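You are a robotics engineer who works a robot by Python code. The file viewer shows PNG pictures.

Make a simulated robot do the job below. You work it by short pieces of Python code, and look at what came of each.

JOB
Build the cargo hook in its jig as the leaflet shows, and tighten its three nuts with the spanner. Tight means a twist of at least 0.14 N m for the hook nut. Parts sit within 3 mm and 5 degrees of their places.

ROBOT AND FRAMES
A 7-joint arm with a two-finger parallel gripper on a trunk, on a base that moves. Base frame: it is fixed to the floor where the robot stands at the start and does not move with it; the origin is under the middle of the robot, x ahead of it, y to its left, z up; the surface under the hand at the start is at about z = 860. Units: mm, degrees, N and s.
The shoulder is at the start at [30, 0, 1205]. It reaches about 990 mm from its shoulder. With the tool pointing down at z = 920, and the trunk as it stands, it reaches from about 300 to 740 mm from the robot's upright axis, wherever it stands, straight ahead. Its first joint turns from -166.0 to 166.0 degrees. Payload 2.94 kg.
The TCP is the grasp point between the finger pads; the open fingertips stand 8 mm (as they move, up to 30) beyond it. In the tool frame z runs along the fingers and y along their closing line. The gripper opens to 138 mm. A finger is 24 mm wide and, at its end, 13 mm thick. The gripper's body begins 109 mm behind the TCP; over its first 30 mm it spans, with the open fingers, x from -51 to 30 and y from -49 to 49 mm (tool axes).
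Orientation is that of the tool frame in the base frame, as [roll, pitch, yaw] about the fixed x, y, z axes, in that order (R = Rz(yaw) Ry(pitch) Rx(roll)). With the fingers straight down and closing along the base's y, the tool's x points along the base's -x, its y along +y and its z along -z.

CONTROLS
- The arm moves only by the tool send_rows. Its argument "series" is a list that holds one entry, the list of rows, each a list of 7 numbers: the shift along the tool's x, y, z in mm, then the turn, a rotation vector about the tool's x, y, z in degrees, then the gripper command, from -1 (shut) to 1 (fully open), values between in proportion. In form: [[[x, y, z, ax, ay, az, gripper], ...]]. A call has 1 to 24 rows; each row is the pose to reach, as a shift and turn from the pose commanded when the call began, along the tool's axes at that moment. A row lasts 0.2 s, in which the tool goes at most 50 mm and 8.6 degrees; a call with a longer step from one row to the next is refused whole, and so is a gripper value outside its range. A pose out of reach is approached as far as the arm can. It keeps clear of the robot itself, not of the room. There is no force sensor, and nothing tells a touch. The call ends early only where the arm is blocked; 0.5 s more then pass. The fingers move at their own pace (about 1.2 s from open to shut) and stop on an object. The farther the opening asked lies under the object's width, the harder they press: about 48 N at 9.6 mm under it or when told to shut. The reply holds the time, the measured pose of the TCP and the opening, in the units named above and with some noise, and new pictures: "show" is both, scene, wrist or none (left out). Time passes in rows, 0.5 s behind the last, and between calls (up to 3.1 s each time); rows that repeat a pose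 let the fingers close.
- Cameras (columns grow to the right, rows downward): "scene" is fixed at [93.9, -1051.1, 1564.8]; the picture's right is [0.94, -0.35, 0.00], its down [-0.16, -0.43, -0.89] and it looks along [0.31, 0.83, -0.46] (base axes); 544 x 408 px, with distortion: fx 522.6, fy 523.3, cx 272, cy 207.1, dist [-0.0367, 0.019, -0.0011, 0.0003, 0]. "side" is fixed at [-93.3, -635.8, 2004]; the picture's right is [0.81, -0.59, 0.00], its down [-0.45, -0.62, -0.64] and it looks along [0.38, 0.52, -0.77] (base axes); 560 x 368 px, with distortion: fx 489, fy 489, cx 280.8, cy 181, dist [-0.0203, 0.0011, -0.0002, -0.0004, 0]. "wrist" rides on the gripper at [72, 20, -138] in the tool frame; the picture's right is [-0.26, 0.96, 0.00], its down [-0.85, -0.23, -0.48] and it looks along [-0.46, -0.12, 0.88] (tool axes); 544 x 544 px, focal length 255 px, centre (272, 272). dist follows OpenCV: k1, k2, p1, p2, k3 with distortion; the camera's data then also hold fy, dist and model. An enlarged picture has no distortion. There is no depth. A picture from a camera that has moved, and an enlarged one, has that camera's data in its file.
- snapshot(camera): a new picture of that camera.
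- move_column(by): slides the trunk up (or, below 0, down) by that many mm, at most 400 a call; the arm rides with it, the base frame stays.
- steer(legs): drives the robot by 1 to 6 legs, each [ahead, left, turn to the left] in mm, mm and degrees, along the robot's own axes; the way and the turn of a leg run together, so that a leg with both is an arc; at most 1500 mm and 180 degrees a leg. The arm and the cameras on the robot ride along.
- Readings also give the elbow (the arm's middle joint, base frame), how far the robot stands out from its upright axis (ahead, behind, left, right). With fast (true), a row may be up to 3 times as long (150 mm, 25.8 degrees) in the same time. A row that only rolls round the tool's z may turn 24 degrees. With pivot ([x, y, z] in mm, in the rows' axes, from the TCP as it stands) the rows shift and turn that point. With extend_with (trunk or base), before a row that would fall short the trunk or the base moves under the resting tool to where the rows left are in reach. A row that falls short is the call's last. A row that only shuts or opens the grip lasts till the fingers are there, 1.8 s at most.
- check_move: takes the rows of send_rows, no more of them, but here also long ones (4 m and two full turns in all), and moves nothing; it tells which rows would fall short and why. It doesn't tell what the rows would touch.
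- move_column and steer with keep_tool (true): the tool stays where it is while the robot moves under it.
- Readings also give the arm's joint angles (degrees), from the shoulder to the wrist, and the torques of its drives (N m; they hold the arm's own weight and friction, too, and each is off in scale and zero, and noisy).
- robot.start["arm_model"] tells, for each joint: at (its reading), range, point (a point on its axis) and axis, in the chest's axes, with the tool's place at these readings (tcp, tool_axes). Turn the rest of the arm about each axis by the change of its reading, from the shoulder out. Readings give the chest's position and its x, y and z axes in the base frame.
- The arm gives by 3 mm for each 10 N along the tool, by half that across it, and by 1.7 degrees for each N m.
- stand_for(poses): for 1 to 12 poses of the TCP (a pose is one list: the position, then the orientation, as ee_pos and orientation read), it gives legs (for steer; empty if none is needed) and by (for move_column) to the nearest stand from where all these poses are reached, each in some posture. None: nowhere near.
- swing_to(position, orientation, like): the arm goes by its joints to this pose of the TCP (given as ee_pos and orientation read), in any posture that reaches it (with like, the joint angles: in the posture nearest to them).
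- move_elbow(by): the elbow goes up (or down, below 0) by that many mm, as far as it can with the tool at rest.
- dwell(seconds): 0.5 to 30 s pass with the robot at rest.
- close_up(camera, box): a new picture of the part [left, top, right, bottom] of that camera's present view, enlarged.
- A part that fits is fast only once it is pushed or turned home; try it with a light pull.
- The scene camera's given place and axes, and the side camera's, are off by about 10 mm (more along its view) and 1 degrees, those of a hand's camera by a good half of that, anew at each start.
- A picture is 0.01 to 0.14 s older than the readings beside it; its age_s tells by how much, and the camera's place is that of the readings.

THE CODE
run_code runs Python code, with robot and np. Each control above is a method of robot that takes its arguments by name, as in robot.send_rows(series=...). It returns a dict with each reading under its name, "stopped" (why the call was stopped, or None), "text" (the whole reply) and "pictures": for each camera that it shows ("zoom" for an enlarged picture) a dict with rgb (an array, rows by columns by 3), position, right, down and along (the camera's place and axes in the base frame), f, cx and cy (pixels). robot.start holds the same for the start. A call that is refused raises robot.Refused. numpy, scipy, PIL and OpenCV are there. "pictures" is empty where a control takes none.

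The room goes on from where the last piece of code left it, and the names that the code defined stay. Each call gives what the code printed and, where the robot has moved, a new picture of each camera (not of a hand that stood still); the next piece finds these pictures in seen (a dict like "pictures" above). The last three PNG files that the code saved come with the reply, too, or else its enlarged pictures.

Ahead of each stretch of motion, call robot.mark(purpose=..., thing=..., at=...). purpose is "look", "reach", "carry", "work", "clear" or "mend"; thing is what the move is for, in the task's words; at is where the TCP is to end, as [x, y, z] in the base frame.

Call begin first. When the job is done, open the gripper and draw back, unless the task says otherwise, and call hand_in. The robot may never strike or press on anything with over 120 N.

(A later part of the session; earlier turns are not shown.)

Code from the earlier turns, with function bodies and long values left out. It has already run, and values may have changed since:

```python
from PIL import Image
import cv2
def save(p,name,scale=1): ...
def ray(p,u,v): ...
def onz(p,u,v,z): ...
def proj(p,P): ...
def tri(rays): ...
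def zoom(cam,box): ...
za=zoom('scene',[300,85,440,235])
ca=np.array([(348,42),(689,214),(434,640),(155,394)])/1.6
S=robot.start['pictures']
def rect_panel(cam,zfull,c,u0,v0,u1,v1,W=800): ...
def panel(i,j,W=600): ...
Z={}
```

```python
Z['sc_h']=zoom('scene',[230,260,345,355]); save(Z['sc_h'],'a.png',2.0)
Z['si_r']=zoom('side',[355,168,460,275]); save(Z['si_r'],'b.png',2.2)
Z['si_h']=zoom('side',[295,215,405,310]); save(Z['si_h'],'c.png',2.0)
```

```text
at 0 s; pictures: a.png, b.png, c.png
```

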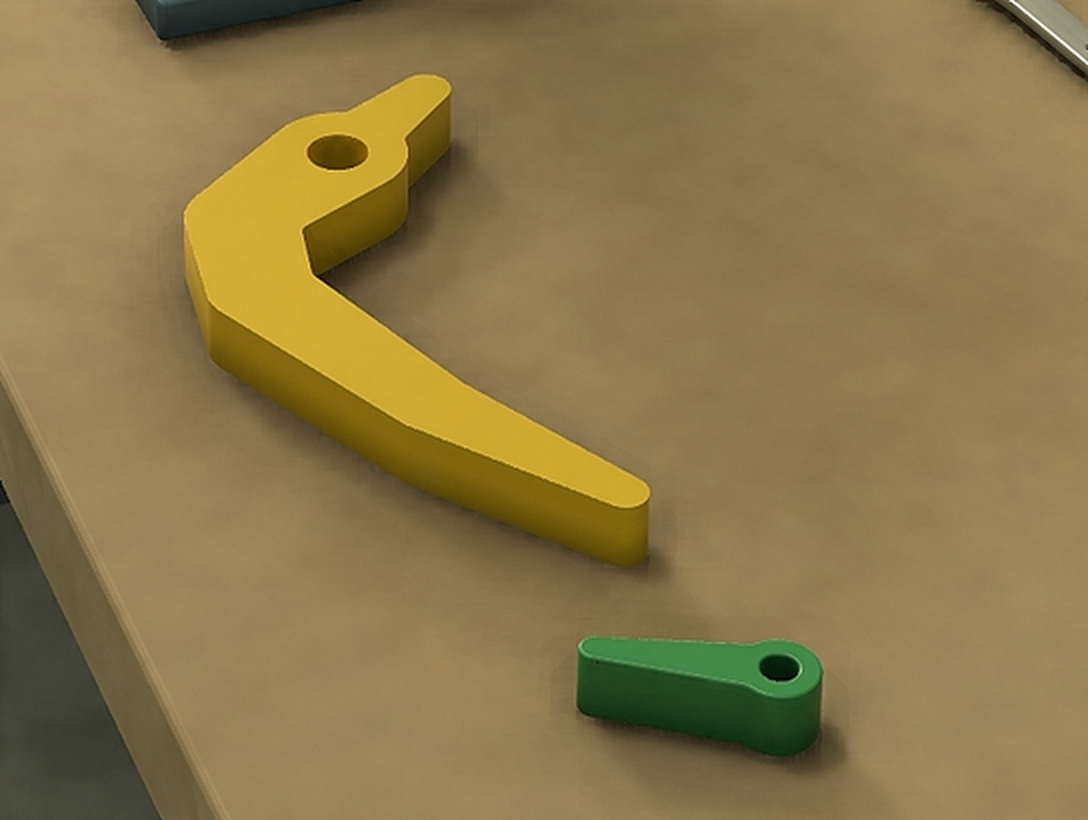

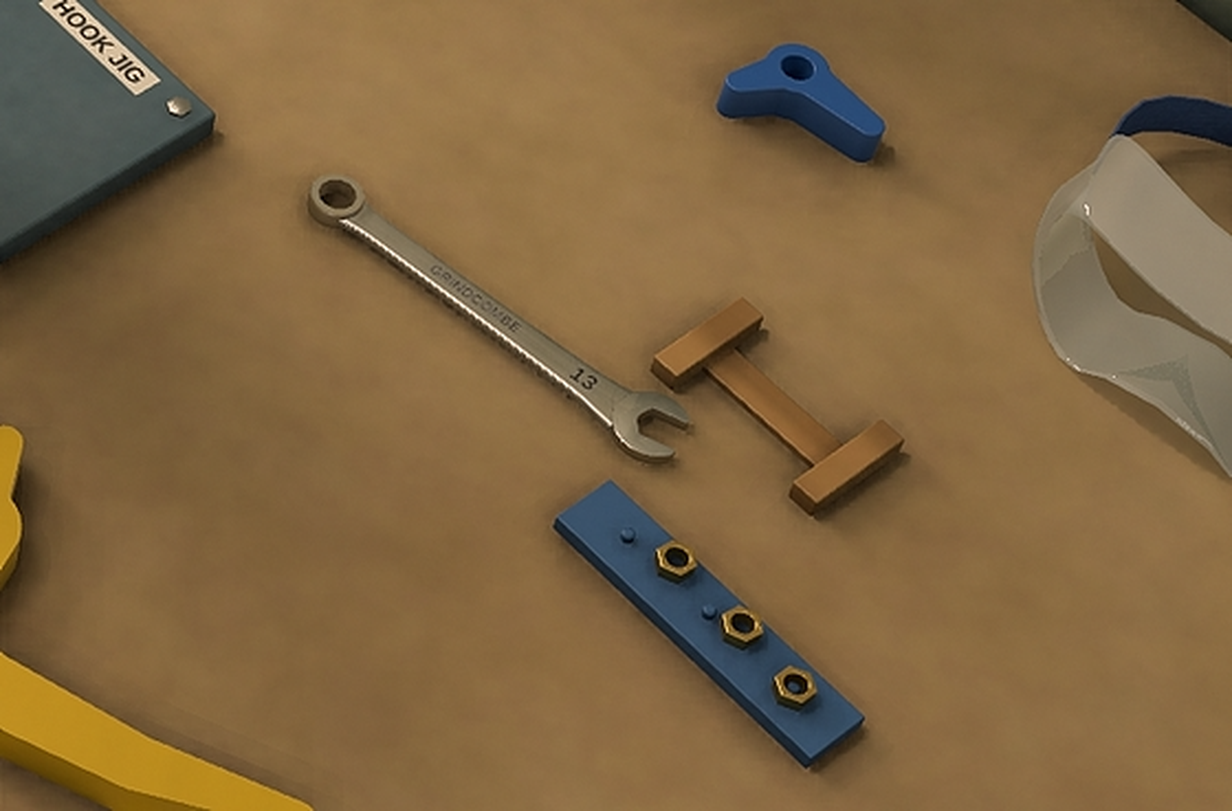

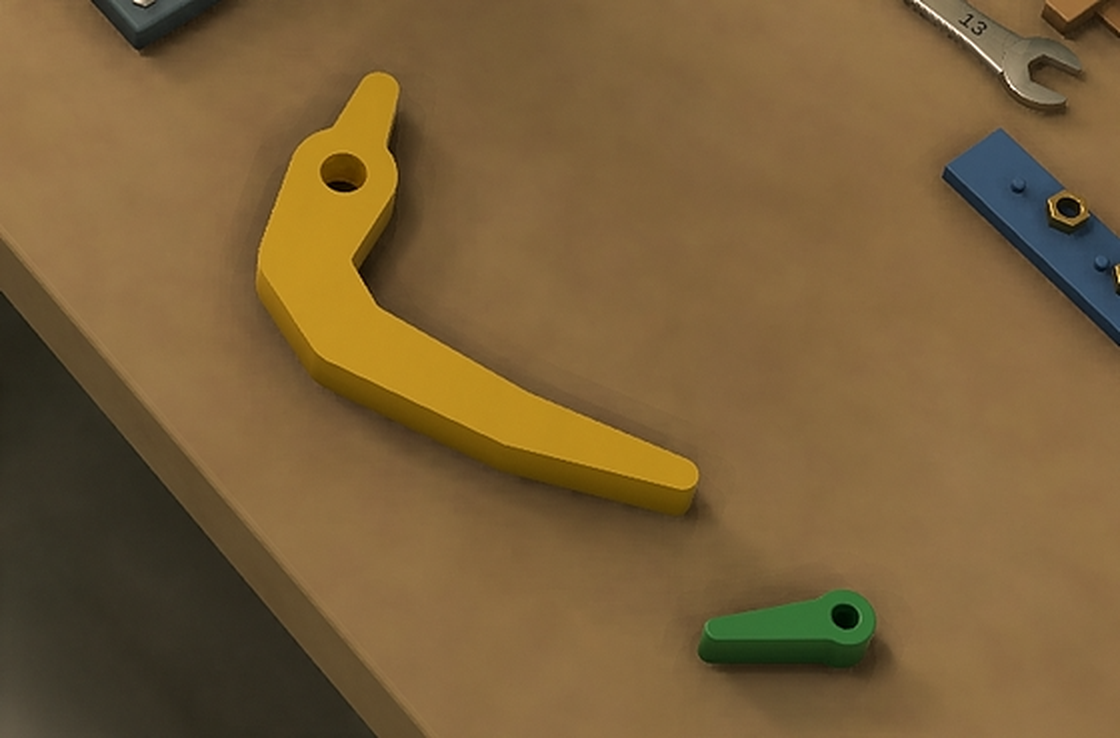

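```python
Z['w_h']=zoom('wrist',[0,165,175,340]); save(Z['w_h'],'a.png',2.0)
Z['w_r']=zoom('wrist',[65,290,235,460]); save(Z['w_r'],'b.png',2.0)
Z['w_l']=zoom('wrist',[354,105,544,295]); save(Z['w_l'],'c.png',2.0)
```

```text
at 0 s; pictures: a.png, b.png, c.png
```

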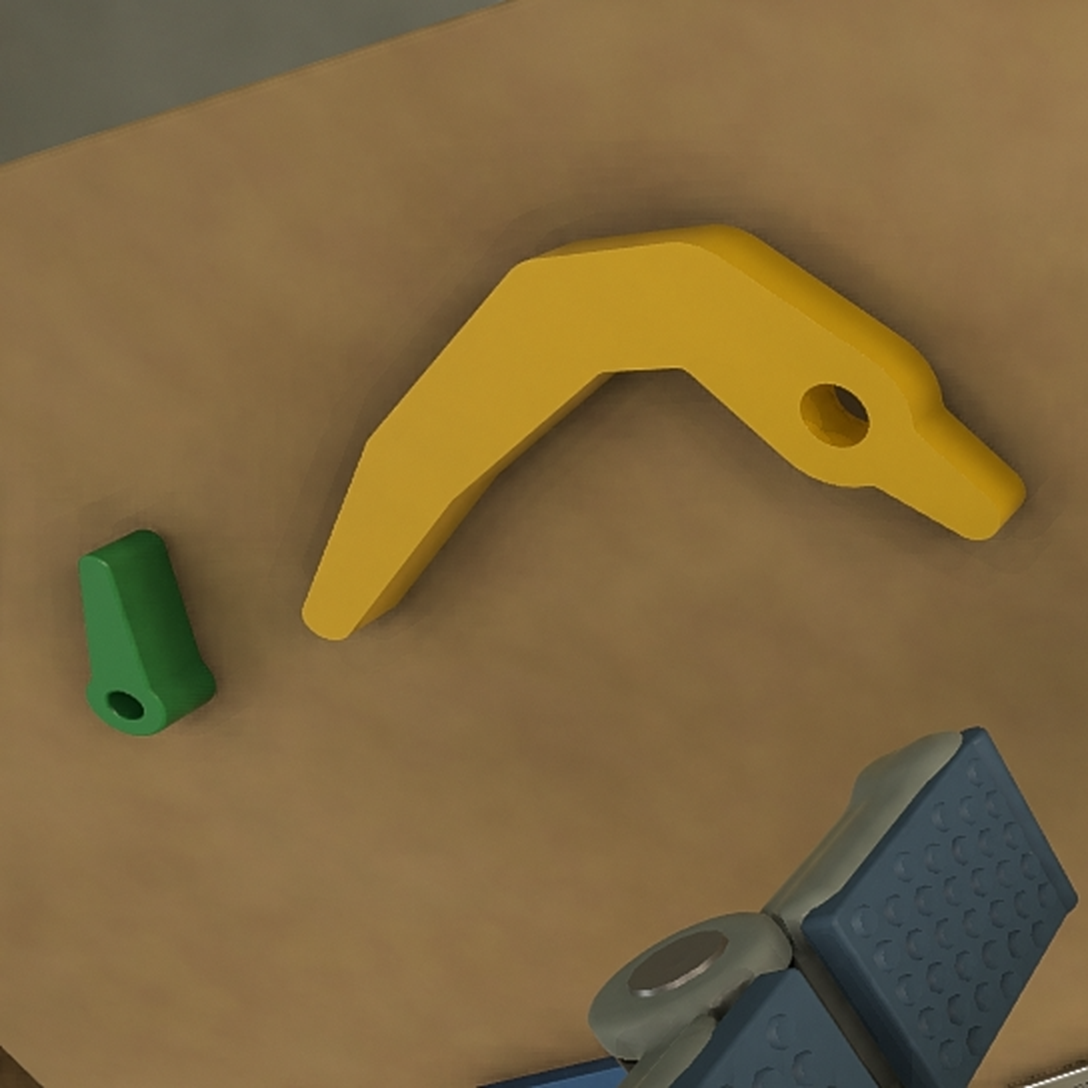

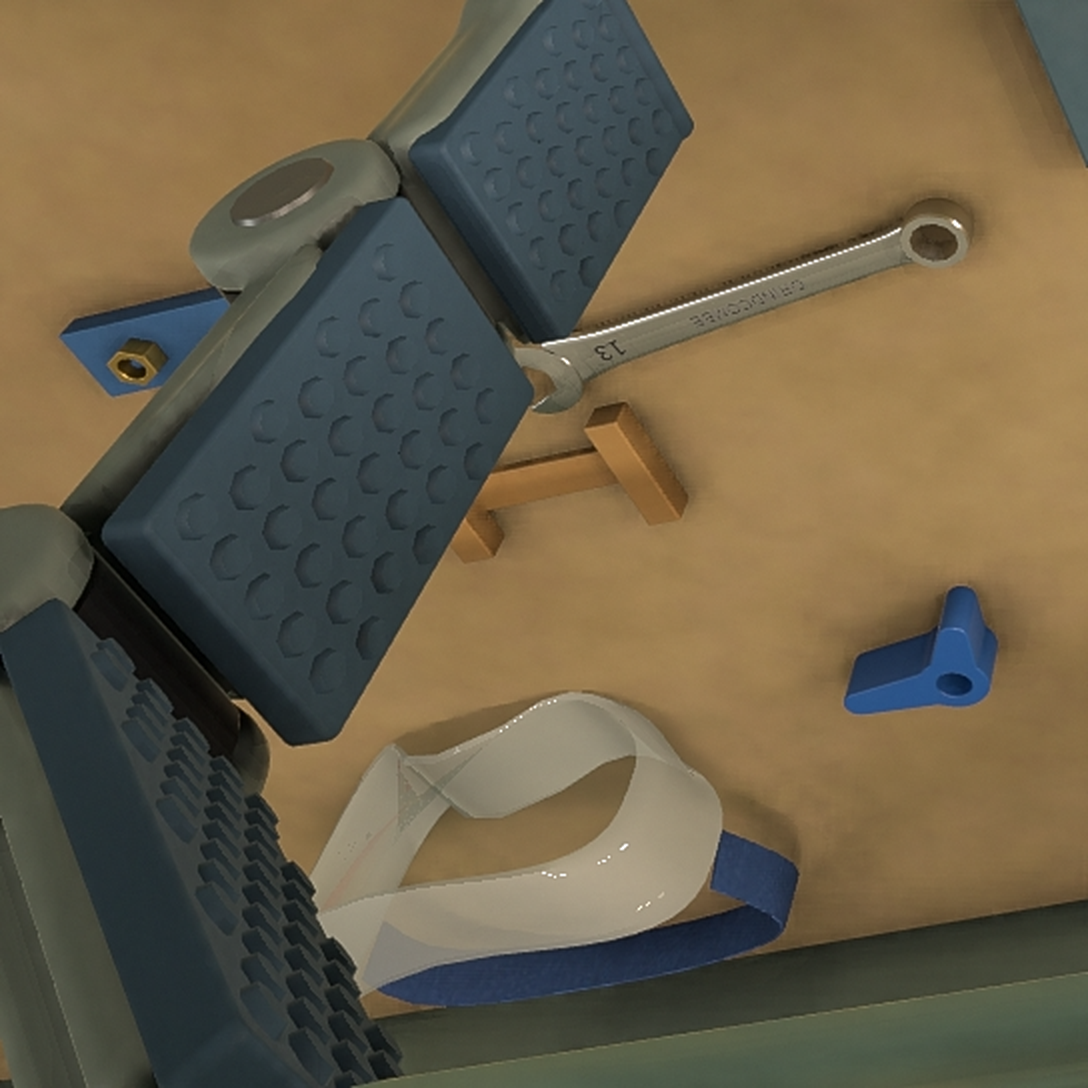

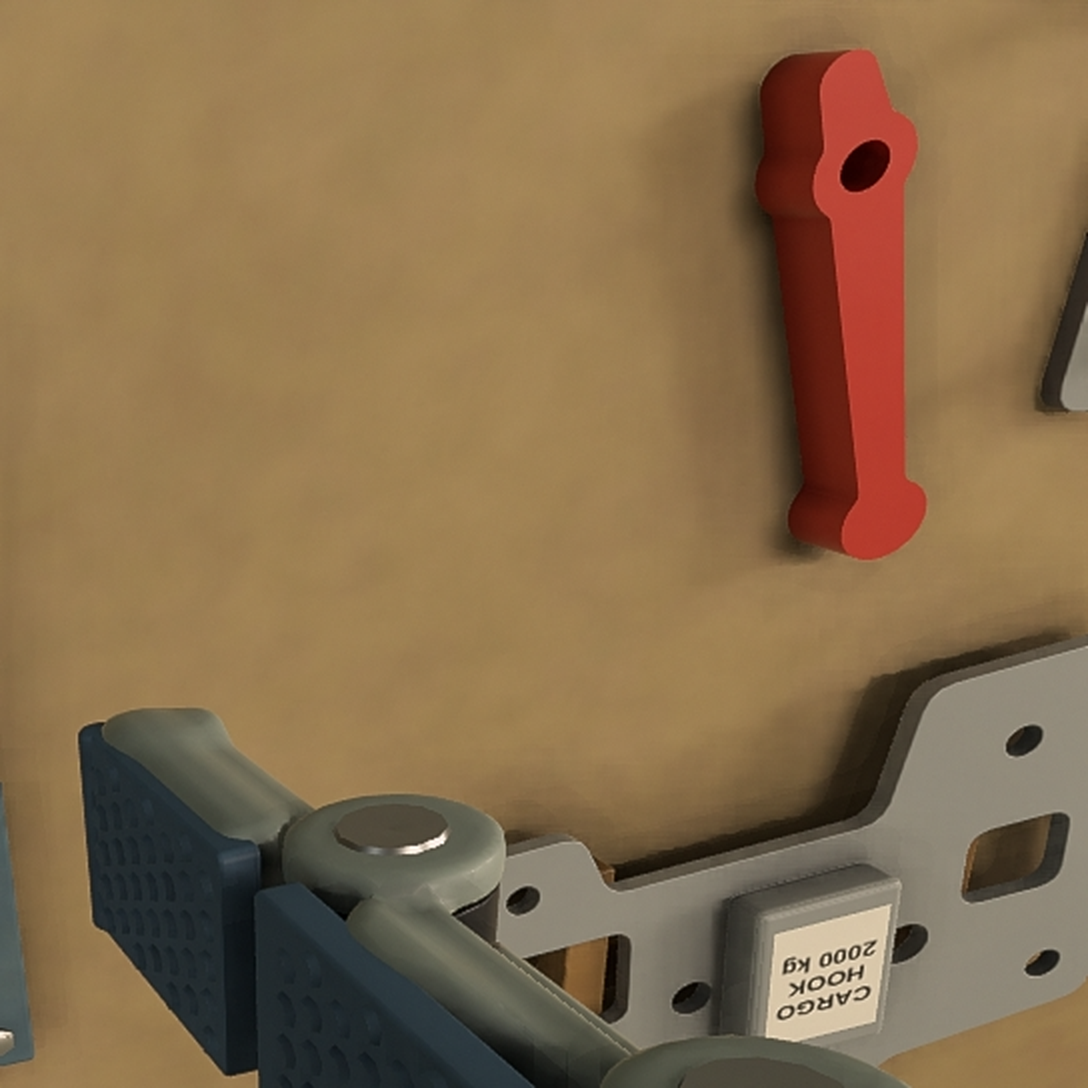

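```python
from scipy.spatial.transform import Rotation as Rot
from scipy.optimize import least_squares
for i in range(5):
    r=robot.snapshot(camera='wrist'); p=r['pictures']['wrist']
    print(r.get('clock'),r.get('ee_pos'),r.get('orientation'),p['position'],p['right'],p['along'])
print(r.keys()); print(r['text'])
for k in Z: print(k,Z[k]['position'],Z[k]['along'],Z[k]['f'],Z[k]['cx'],Z[k]['cy'],Z[k]['rgb'].shape)
```

```text
None None None [ 348.2  121.2 1250.4] [ 2.636e-01  9.646e-01 -2.000e-04] [ 0.4583 -0.1253 -0.8799]
None None None [ 348.2  121.2 1250.4] [ 2.636e-01  9.646e-01 -2.000e-04] [ 0.4583 -0.1253 -0.8799]
None None None [ 348.2  121.2 1250.4] [ 2.636e-01  9.646e-01 -2.000e-04] [ 0.4583 -0.1253 -0.8799]
None None None [ 348.2  121.2 1250.4] [ 2.636e-01  9.646e-01 -2.000e-04] [ 0.4583 -0.1253 -0.8799]
None None None [ 348.2  121.2 1250.4] [ 2.636e-01  9.646e-01 -2.000e-04] [ 0.4583 -0.1253 -0.8799]
dict_keys(['stopped', 'text', 'taken', 'pictures'])
taken
sc_l [   93.9 -1051.1  1564.8] [ 0.3132  0.833  -0.4561] 2027.0 415.8 329.1 (410, 544, 3)
si_l [ -93.3 -635.8 2004. ] [ 0.3802  0.5198 -0.765 ] 2103.4 477.2 511.9 (369, 560, 3)
sc_r [   93.9 -1051.1  1564.8] [ 0.3132  0.833  -0.4561] 2236.6 -203.1 -140.7 (410, 544, 3)
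sc_j [   93.9 -1051.1  1564.8] [ 0.3132  0.833  -0.4561] 2366.2 271.9 78.3 (410, 544, 3)
si_j [ -93.3 -635.8 2004. ] [ 0.3802  0.5198 -0.765 ] 1897.1 195.5 198.0 (369, 560, 3)
w_j [ 348.2  121.2 1250.4] [ 0.4583 -0.1253 -0.8799] 712.0 270.6 368.2 (544, 544, 3)
sc_h [   93.9 -1051.1  1564.8] [ 0.3132  0.833  -0.4561] 2242.3 205.1 -227.0 (410, 544, 3)
si_r [ -93.3 -635.8 2004. ] [ 0.3802  0.5198 -0.765 ] 1679.7 -156.6 44.8 (369, 560, 3)
si_h [ -93.3 -635.8 2004. ] [ 0.3802  0.5198 -0.765 ] 1892.2 11.4 -131.6 (369, 560, 3)
w_h [ 348.2  121.2 1250.4] [ 0.4583 -0.1253 -0.8799] 793.3 845.5 332.6 (544, 544, 3)
w_r [ 348.2  121.2 1250.4] [ 0.4583 -0.1253 -0.8799] 816.7 662.4 -57.6 (544, 544, 3)
w_l [ 348.2  121.2 1250.4] [ 0.4583 -0.1253 -0.8799] 730.7 -234.8 478.1 (544, 544, 3)
at 0 s; pictures: none, as the robot has not moved
```

```python
OBS=[]  # (cam, picdata, pointname, u, v, sigma)
def meta(p): return {k:v for k,v in p.items() if k!='rgb'}
def camof(key): return {'sc':'scene','si':'side'}.get(key[:2],'wrist')
SC={'sc_l':2.2,'si_l':2.2,'sc_r':2.2,'sc_j':2.2,'si_j':2.2,'w_j':2.2,'sc_h':2.0,'si_r':2.2,'si_h':2.0,'w_h':2.0,'w_r':2.0,'w_l':2.0}
def ob(name,sig=0.6,**kw):
    for k,(u,v) in kw.items():
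        OBS.append((camof(k),meta(Z[k]),name,u/SC[k],v/SC[k],sig))
ob('B1',sc_j=(95,288),si_j=(203,330),w_j=(995,168))
ob('B2',sc_j=(757,175),si_j=(647,92),w_j=(1096,900))
ob('B3',sc_j=(1070,520),si_j=(1020,443),w_j=(392,1060))
ob('B4',sc_j=(333,667),si_j=(563,719),w_j=(121,416))
ob('Jbig',sc_j=(836,300),si_j=(777,248),w_j=(754,948))
ob('Jsm',sc_j=(520,364),si_j=(565,357),w_j=(708,646))
ob('P1',sc_j=(116,339),si_j=(252,391),w_j=(832,195))
ob('P2',sc_j=(274,310),si_j=(357,336),w_j=(869,392))
ob('P3',sc_j=(473,601),si_j=(639,633),w_j=(225,566))
ob('P4',sc_j=(301,636),si_j=(533,697),w_j=(154,388))
ob('hook0',sc_h=(337.5,152),si_h=(343.5,172),w_h=(834,415))
ob('keep0',sc_h=(779,667),si_h=(845,615.5),w_h=(125,705))
ob('blue0',sc_r=(930,104),si_r=(797,67),w_r=(954,684))
ob('ring0',sc_r=(191,142),si_r=(337,192),w_r=(934,241))
ob('nut3',sc_r=(645,729),si_r=(795,683),w_r=(131,367))
ob('nut2',sc_r=(589,650),si_r=(742,622))
ob('nut1',sc_r=(518,565),si_r=(676,556))
ob('red0',sc_l=(363,552),si_l=(487,603),w_l=(865,165))
ob('covA',sc_l=(716,425),si_l=(766,326),w_l=(1024,740))
ob('covK',sc_l=(867,548),si_l=(1005,504),w_l=(522,899))
ob('covC',sc_l=(1042,521),si_l=(1163,426))
ob('covB',sc_l=(881,380),w_l=(1042,962))
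ob('bpBig0',sc_l=(122,436),si_l=(119,433))
ob('bpSm0',sc_l=(350,422),si_l=(353,362))
ob('bpC0',sc_l=(187,279),si_l=(118,206))
ob('bpA0',sc_l=(432,381),si_l=(469,342))
ob('bpB0',sc_l=(238,417),si_l=(289,441))
ob('sw1',sc_l=(575,344),si_l=(554,206))
CAL={'scene':np.zeros(6),'side':np.zeros(6),'wrist':np.zeros(6)}
def camRT(p):
    M=np.array([p['right'],p['down'],p['along']],float).T
    U,_,Vt=np.linalg.svd(M); return U@Vt,np.array(p['position'],float)
def corr(p,cam,c=None):
    c=CAL[cam] if c is None else c
    R,t=camRT(p); R2=R@Rot.from_rotvec(np.radians(c[3:6])).as_matrix(); t2=t+R@c[:3]
    q=dict(p); q['position']=t2;q['right']=R2[:,0];q['down']=R2[:,1];q['along']=R2[:,2]; return q
PTS={}
EXTRA=[]
def bundle(verbose=True):
    names=sorted({o[2] for o in OBS})
    P0=[]
    for n in names:
        if n in PTS: P0.append(PTS[n]); continue
        rs=[ray(corr(o[1],o[0]),o[3],o[4]) for o in OBS if o[2]==n]
        P0.append(tri(rs)[0] if len(rs)>1 else rs[0][0]+300*rs[0][1])
    cams=['scene','side','wrist']
    x0=np.concatenate([np.concatenate([CAL[c] for c in cams]),np.ravel(P0)])
    ix={n:i for i,n in enumerate(names)}
    RT=[camRT(o[1]) for o in OBS]
    Rs=np.array([a for a,b in RT]);ts=np.array([b for a,b in RT]);ci=np.array([cams.index(o[0]) for o in OBS]);pi=np.array([ix[o[2]] for o in OBS])
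    F=np.array([o[1]['f'] for o in OBS]);C=np.array([[o[1]['cx'],o[1]['cy']] for o in OBS]);UV=np.array([o[3:5] for o in OBS]);SG=np.array([o[5] for o in OBS])
    def rep(x):
        c=x[:18].reshape(3,6);P=x[18:].reshape(-1,3)
        dR=Rot.from_rotvec(np.radians(c[:,3:])).as_matrix()
        q=np.einsum('nji,nj->ni',Rs,P[pi]-ts)-c[ci,:3]
        q=np.einsum('nji,nj->ni',dR[ci],q)
        return q[:,:2]/q[:,2:]*F[:,None]+C-UV
    def res(x):
        c=x[:18].reshape(3,6);P=x[18:].reshape(-1,3)
        r=[(rep(x)/SG[:,None]).ravel(),c[0]/[8,8,14,.8,.8,.8],c[1]/[8,8,14,.8,.8,.8],c[2]/[4,4,6,.5,.5,.5]]
        D={n:P[i] for n,i in ix.items()}
        for f in EXTRA: r.append(np.atleast_1d(f(D,c)))
        return np.concatenate(r)
    s=least_squares(res,x0,loss='soft_l1',f_scale=2.0,x_scale='jac')
    cov=np.linalg.pinv(s.jac.T@s.jac); sd=np.sqrt(np.diag(cov))
    for i,c in enumerate(cams):
        CAL[c]=s.x[6*i:6*i+6].copy()
        print(c,CAL[c].round(2),'sd',sd[6*i:6*i+6].round(2))
    for n,i in ix.items(): PTS[n]=s.x[18+3*i:21+3*i].copy()
    e=rep(s.x); print('rms px',np.sqrt((e**2).mean()).round(2))
    for o,ee in zip(OBS,e):
        if np.linalg.norm(ee)/o[5]>3: print('  outlier',o[0],o[2],np.round(o[1]['position']),ee.round(1))
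    if verbose:
        for n,i in ix.items(): print(n,PTS[n].round(1),sd[18+3*i:21+3*i].round(1))
def level(names,sig=0.2):
    return lambda D,c:(np.array([D[n][2] for n in names])-np.mean([D[n][2] for n in names]))/sig
EXTRA=[level(['B1','B2','B3','B4']),level(['P1','P2','P3','P4']),level(['hook0','keep0','blue0','red0'],0.5),level(['covA','covB','covC','covK'])]
bundle()
```

```text
scene [-4.54  1.68 -1.44  0.26  0.2  -0.17] sd [5.57 4.84 9.86 0.09 0.25 0.15]
side [-1.12  6.16  3.49 -0.49 -0.06 -0.36] sd [4.71 4.55 9.62 0.14 0.21 0.23]
wrist [ 0.96  2.28 -1.07 -0.29  0.47 -0.2 ] sd [3.92 3.8  4.89 0.14 0.16 0.25]
rms px 0.18
B1 [414.1 199.5 875.7] [4.6 4.4 5.9]
B2 [614.6 200.5 875.7] [5.3 4.7 5.9]
B3 [616.1 -10.1 875.7] [5.  4.2 5.9]
B4 [415.3 -11.5 875.8] [4.2 3.8 5.9]
Jbig [598.4 103.9 885.9] [5.  4.3 5.9]
Jsm [508.9 111.6 879.1] [4.7 4.2 5.9]
P1 [409.9 162.7 879.4] [4.5 4.2 5.9]
P2 [455.2 162.9 879.4] [4.6 4.3 5.9]
P3 [456.   -0.  879.4] [4.3 3.9 5.9]
P4 [ 4.107e+02 -3.000e-01  8.793e+02] [4.2 3.8 5.9]
blue0 [ 826.9 -139.6  878.2] [6.1 4.9 5.9]
bpA0 [483.  511.8 900.8] [5.7 6.5 5.9]
bpB0 [404.9 504.5 900. ] [5.5 6.4 5.9]
bpBig0 [372.8 578.8 866.7] [5.7 7.  6.1]
bpC0 [417.6 651.8 900.7] [6.  7.6 6. ]
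bpSm0 [461.5 564.  865.7] [5.8 6.9 6.1]
covA [587.  477.7 880.6] [5.9 6.2 6. ]
covB [663.4 497.9 880.6] [6.4 6.5 6. ]
covC [672.1 349.4 880.6] [6.  5.6 6. ]
covK [602.4 349.2 880.6] [5.6 5.4 6. ]
hook0 [ 425.2 -114.9  878.3] [4.1 3.9 5.9]
keep0 [ 449.7 -341.4  878.3] [4.2 4.7 5.9]
nut1 [ 623.7 -272.1  874.3] [4.9 4.8 5.9]
nut2 [ 622.3 -305.2  874.6] [4.9 4.9 5.9]
nut3 [ 619.  -333.6  874.8] [4.9 5.  5.9]
red0 [429.4 415.1 878.1] [5.2 5.7 5.9]
ring0 [641.1 -76.  869.4] [5.  4.3 5.9]
sw1 [561.4 583.2 878.1] [6.2 7.2 6.1]
at 0 s; pictures: none, as the robot has not moved
```

```python
np.set_printoptions(suppress=True,linewidth=150)
Z['w_f1']=zoom('wrist',[100,270,190,360]); save(Z['w_f1'],'a.png',2.0)
Z['w_f2']=zoom('wrist',[355,215,445,305]); save(Z['w_f2'],'b.png',2.0)
Z['sc_f']=zoom('scene',[200,105,290,173]); Z['si_f']=zoom('side',[235,90,328,151])
save(np.vstack([np.pad(Z['sc_f']['rgb'],((0,0),(0,16),(0,0))),Z['si_f']['rgb']]),'c.png',2.0)
```

```text
at 0 s; pictures: a.png, b.png, c.png
```

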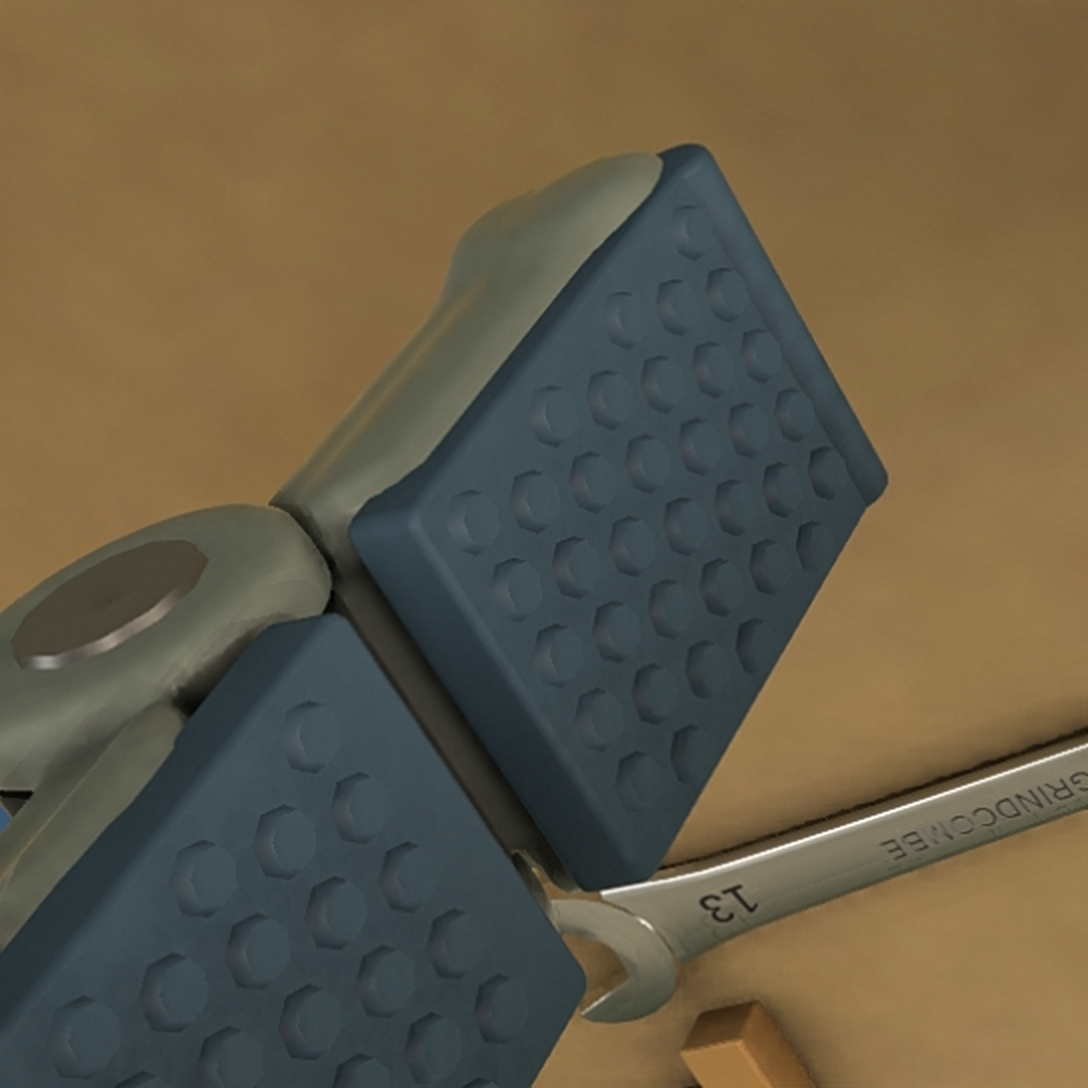

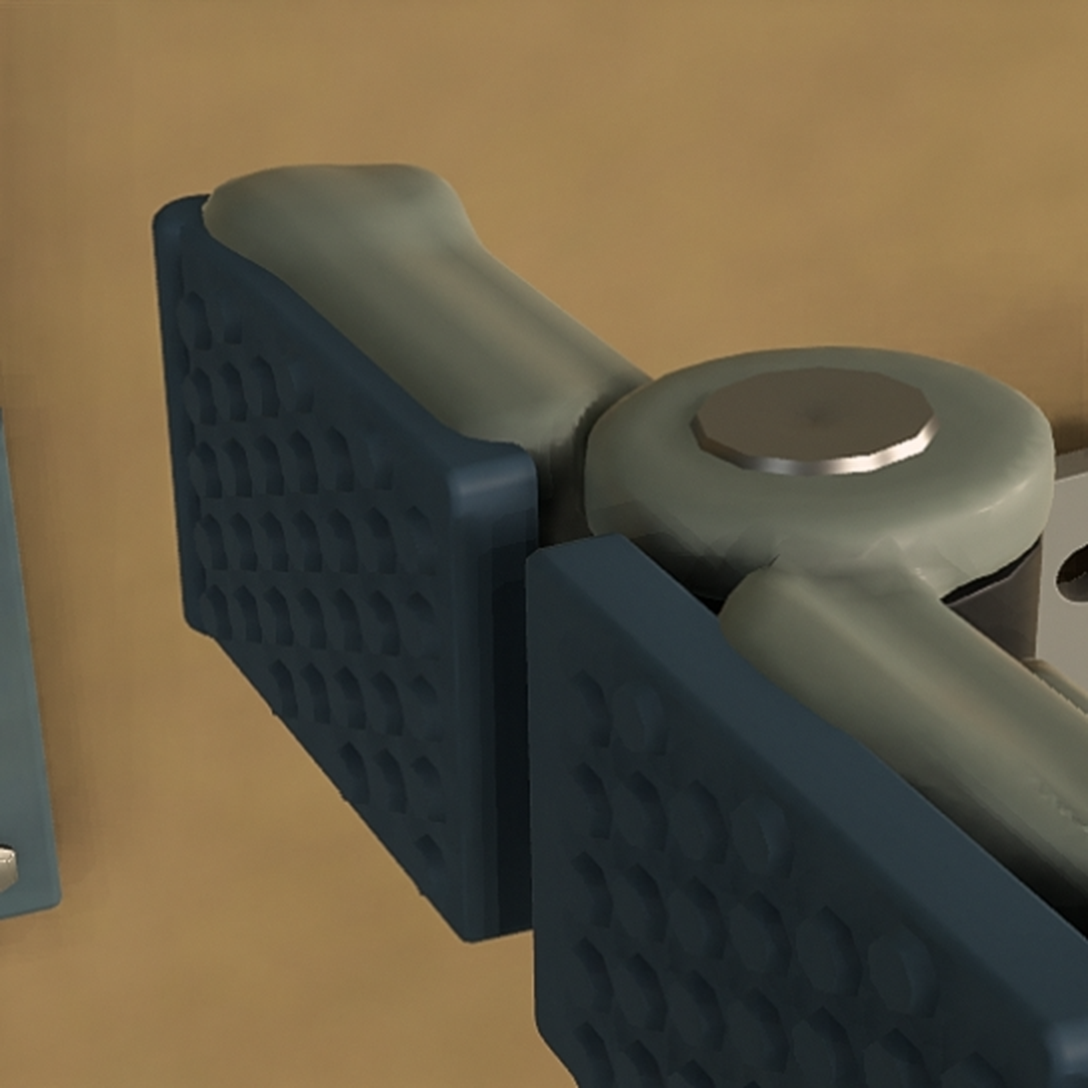

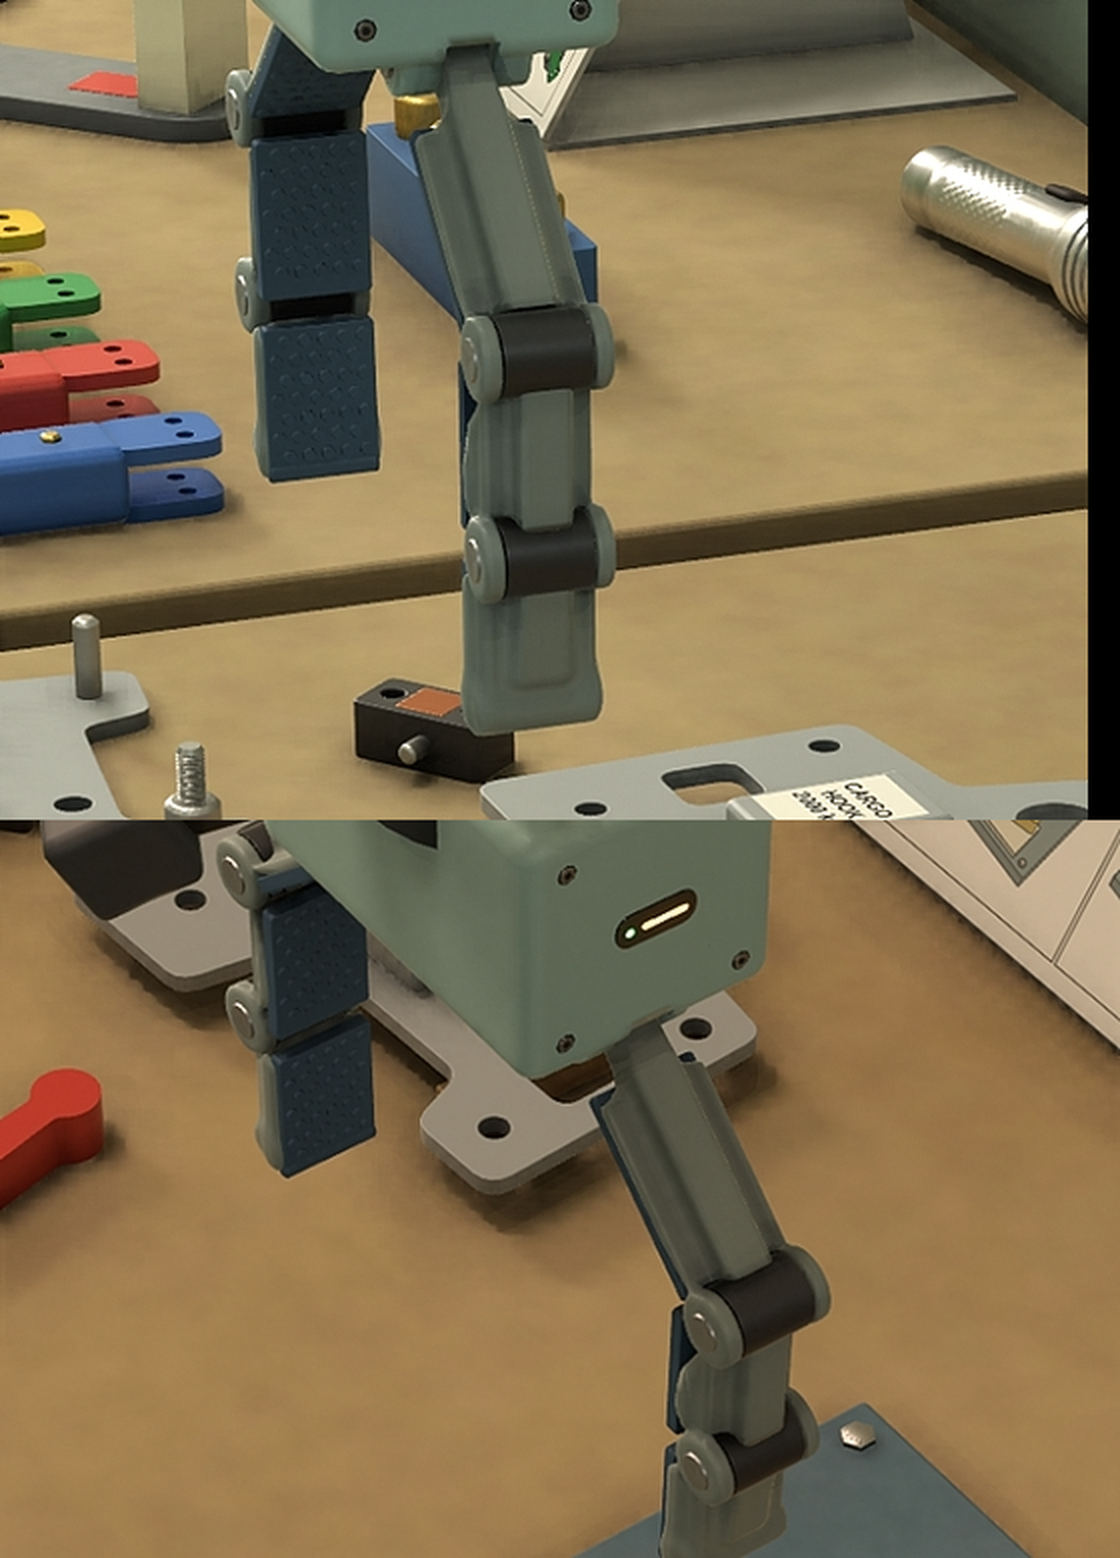

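```python
SC.update(w_f1=2.0,w_f2=2.0,sc_f=2.0,si_f=2.0)
ob('T1',sig=2,w_f1=(707,143)); ob('T2',sig=2,w_f1=(891,484))
ob('T3',sig=2,w_f2=(151,210)); ob('T4',sig=2,w_f2=(185,628))
ob('T3',sig=1,sc_f=(271,481),si_f=(286,357)); ob('T4',sig=1,sc_f=(381,469),si_f=(376,315))
Rt0=np.diag([-1.,1,-1])
Rc0,tc0=camRT(S['wrist'])
MR=Rt0.T@Rc0            # camera axes in the tool frame (nominal)
Mt=np.array([72.,20,-138])
def toolpose(p):
    R,t=camRT(p); Rt=R@MR.T; return Rt,t-Rt@Mt
print(MR.round(4),toolpose(S['wrist']))
Rs0,ts0=toolpose(S['wrist'])
def fing(D,c):
    q=np.array([Rs0.T@(D[n]-ts0) for n in ['T1','T2','T3','T4']])
    a=(q[0,0]-q[1,0]+q[2,0]-q[3,0])/4
    return np.concatenate([(q[:,0]-np.array([a,-a,a,-a]))/0.4,(q[:,1]-np.array([-69,-69,69,69]))/0.5,(q[:,2]-q[:,2].mean())/0.2,[(q[:,2].mean()-8)/1.5]])
EXTRA.append(fing)
for n,q in zip(['T1','T2','T3','T4'],[(11,-69,8),(-11,-69,8),(11,69,8),(-11,69,8)]): PTS[n]=ts0+Rs0@np.array(q)
bundle()
for n in ['T1','T2','T3','T4']: print(Rs0.T@(PTS[n]-ts0))
```

```text
[[-0.2636 -0.8488 -0.4583]
 [ 0.9646 -0.2319 -0.1254]
 [ 0.0001 -0.4751  0.8799]] (array([[-1., -0., -0.],
       [ 0.,  1., -0.],
       [-0.,  0., -1.]]), array([ 420.2,  101.2, 1112.4]))
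scene [-4.85 -0.79  0.67  0.2  -0.16 -0.34] sd [3.51 2.17 6.16 0.08 0.15 0.1 ]
side [-4.55  3.09  3.29 -0.62 -0.29 -0.65] sd [3.23 2.58 5.73 0.1  0.14 0.14]
wrist [ 3.74 -6.35 -4.28 -0.42  0.67 -0.56] sd [0.49 0.77 1.38 0.09 0.12 0.14]
rms px 0.23
B1 [406.2 204.8 875.2] [0.6 0.7 2. ]
B2 [606.7 207.1 875.1] [1.2 1.  2. ]
B3 [609.7  -3.3 875.1] [1.3 0.9 2. ]
B4 [408.9  -6.  875.2] [0.6 0.7 2. ]
Jbig [591.2 110.5 885.3] [1.2 0.7 2. ]
Jsm [501.6 117.6 878.5] [0.8 0.6 2. ]
P1 [402.2 168.  878.9] [0.5 0.6 2. ]
P2 [447.5 168.5 878.9] [0.6 0.6 2. ]
P3 [449.5   5.7 878.9] [0.7 0.7 2. ]
P4 [404.2   5.2 878.8] [0.6 0.7 2. ]
T1 [ 408.1   32.3 1104.6] [0.3 0.4 1.4]
T2 [ 432.2   32.1 1104.6] [0.3 0.4 1.4]
T3 [ 408.1  170.2 1104.6] [0.3 0.4 1.4]
T4 [ 432.4  170.2 1104.6] [0.3 0.4 1.4]
blue0 [ 821.7 -131.5  877.6] [2.4 1.6 2.1]
bpA0 [472.8 517.3 900.1] [1.4 2.7 2.3]
bpB0 [394.8 509.6 899.3] [1.3 2.6 2.3]
bpBig0 [362.1 583.5 866.1] [1.5 3.  2.4]
bpC0 [406.4 656.6 900.1] [1.7 3.4 2.4]
bpSm0 [450.9 569.2 865.1] [1.5 2.9 2.4]
covA [577.1 484.1 879.8] [1.5 2.2 2.2]
covB [653.4 505.  879.8] [1.9 2.5 2.2]
covC [663.2 356.3 879.8] [1.7 1.8 2.2]
covK [593.5 355.9 879.8] [1.4 1.6 2.1]
hook0 [ 419.5 -109.3  877.6] [0.8 1.1 2. ]
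keep0 [ 445.8 -335.7  877.7] [1.4 2.1 2.1]
nut1 [ 619.3 -265.3  873.8] [1.9 2.  2.3]
nut2 [ 618.2 -298.5  874.2] [1.9 2.1 2.3]
nut3 [ 615.1 -326.9  874.3] [1.9 2.1 2.1]
red0 [419.8 420.  877.6] [1.  1.8 2.1]
ring0 [635.3 -69.  868.8] [1.5 1.1 2.1]
sw1 [550.6 588.9 877.4] [1.8 3.1 2.5]
[ 12.09171275 -68.93790423   7.82020494]
[-12.04349676 -69.12193025   7.80853749]
[12.05885703 69.00252295  7.79804955]
[-12.17047724  68.97054646   7.82481804]
at 0 s; pictures: none, as the robot has not moved
```

```python
from PIL import ImageDraw
LAST={k:S[k] for k in S}
def cur(cam):
    if cam=='wrist': return robot.snapshot(camera='wrist')['pictures']['wrist']
    return S[cam]
def zoomat(cam,P,half,dz=0):
    full=corr(cur(cam),cam); P=np.asarray(P,float)
    h=np.broadcast_to(half,(2,))
    pts=[P+np.array([a*h[0],b*h[1],c]) for a in(-1,1) for b in (-1,1) for c in (-dz,dz)]
    q=proj(full,np.array(pts)); lo=q.min(0);hi=q.max(0)
    H,W=full['rgb'].shape[:2]
    c=(lo+hi)/2; s=np.maximum((hi-lo)/2,np.array([W,H])/12.)
    lo=np.clip(c-s,0,[W-20,H-20]);hi=np.clip(c+s,20,[W,H])
    z=zoom(cam,[lo[0],lo[1],hi[0],hi[1]]); z['cam']=cam; return z
def warp(z,cam,C,half,res,U=None,V=None):
    # picture up = U (default +x), picture left = V (default +y)
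    U=np.array([1.,0,0]) if U is None else U; V=np.array([0,1.,0]) if V is None else V
    h=np.broadcast_to(half,(2,)); p=corr(z,cam)
    nH=int(round(2*h[0]*res));nW=int(round(2*h[1]*res))
    a=h[0]-(np.arange(nH)+.5)/res; b=h[1]-(np.arange(nW)+.5)/res
    G=np.asarray(C,float)+a[:,None,None]*U+b[None,:,None]*V
    q=(proj(p,G)-0.5).astype(np.float32)
    return cv2.remap(z['rgb'],q[...,0],q[...,1],cv2.INTER_CUBIC)
def grid(im,C,half,res,step=10,marks=(),circles=(),lines=()):
    h=np.broadcast_to(half,(2,))
    I=Image.fromarray(im).convert('RGB');d=ImageDraw.Draw(I,'RGBA')
    px=lambda x,y:((C[1]+h[1]-y)*res,(C[0]+h[0]-x)*res)
    if step:
      for x in np.arange(np.ceil((C[0]-h[0])/step)*step,C[0]+h[0],step):
        v=px(x,0)[1]; d.line([(0,v),(I.width,v)],fill=(255,255,255,45)); d.text((2,v-10),'%g'%x,fill=(255,255,0,255))
      for y in np.arange(np.ceil((C[1]-h[1])/step)*step,C[1]+h[1],step):
        u=px(0,y)[0]; d.line([(u,0),(u,I.height)],fill=(255,255,255,45)); d.text((u+2,2),'%g'%y,fill=(255,255,0,255))
    for m in marks:
        u,v=px(m[0],m[1]); d.line([(u-5,v),(u+5,v)],fill=(255,0,255,255));d.line([(u,v-5),(u,v+5)],fill=(255,0,255,255))
    for m in circles:
        u,v=px(m[0],m[1]); r=m[2]*res; d.ellipse([u-r,v-r,u+r,v+r],outline=(0,255,255,200))
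    for L in lines:
        d.line([px(m[0],m[1]) for m in L],fill=(0,255,255,200))
    return np.array(I)
def ortho(cam,C,half,res,step=10,z=None,**kw):
    if z is None: z=zoomat(cam,C,half)
    return grid(warp(z,cam,C,half,res),C,half,res,step,**kw)
C=[425,580,865]
save(np.hstack([ortho('side',C,[100,100],4.5,20),ortho('scene',C,[100,100],4.5,20)]),'a.png')
C=[640,425,880]
save(np.hstack([ortho('wrist',C,[100,100],4.5,20),ortho('scene',C,[100,100],4.5,20)]),'b.png')
# the leaflet's plan mapped on the jig through its four bolts
pl=rect_panel('scene',za,ca,.74,.54,1.01,1,700)
src=np.float32([(32,701),(38,213),(550,215),(545,704)])
res=4.5;Cj=[508,100,0];h=120
dst=np.float32([((Cj[1]+h-PTS[n][1])*res,(Cj[0]+h-PTS[n][0])*res) for n in ['B1','B2','B3','B4']])
PLAN=cv2.warpPerspective(pl,cv2.getPerspectiveTransform(src-.5,dst-.5),(int(2*h*res),)*2,flags=cv2.INTER_CUBIC)
save(grid(PLAN,Cj,h,res,10,marks=[PTS[n] for n in ['Jbig','Jsm','P1','P2','P3','P4']]),'c.png')
```

```text
at 0 s; pictures: a.png, b.png, c.png
```

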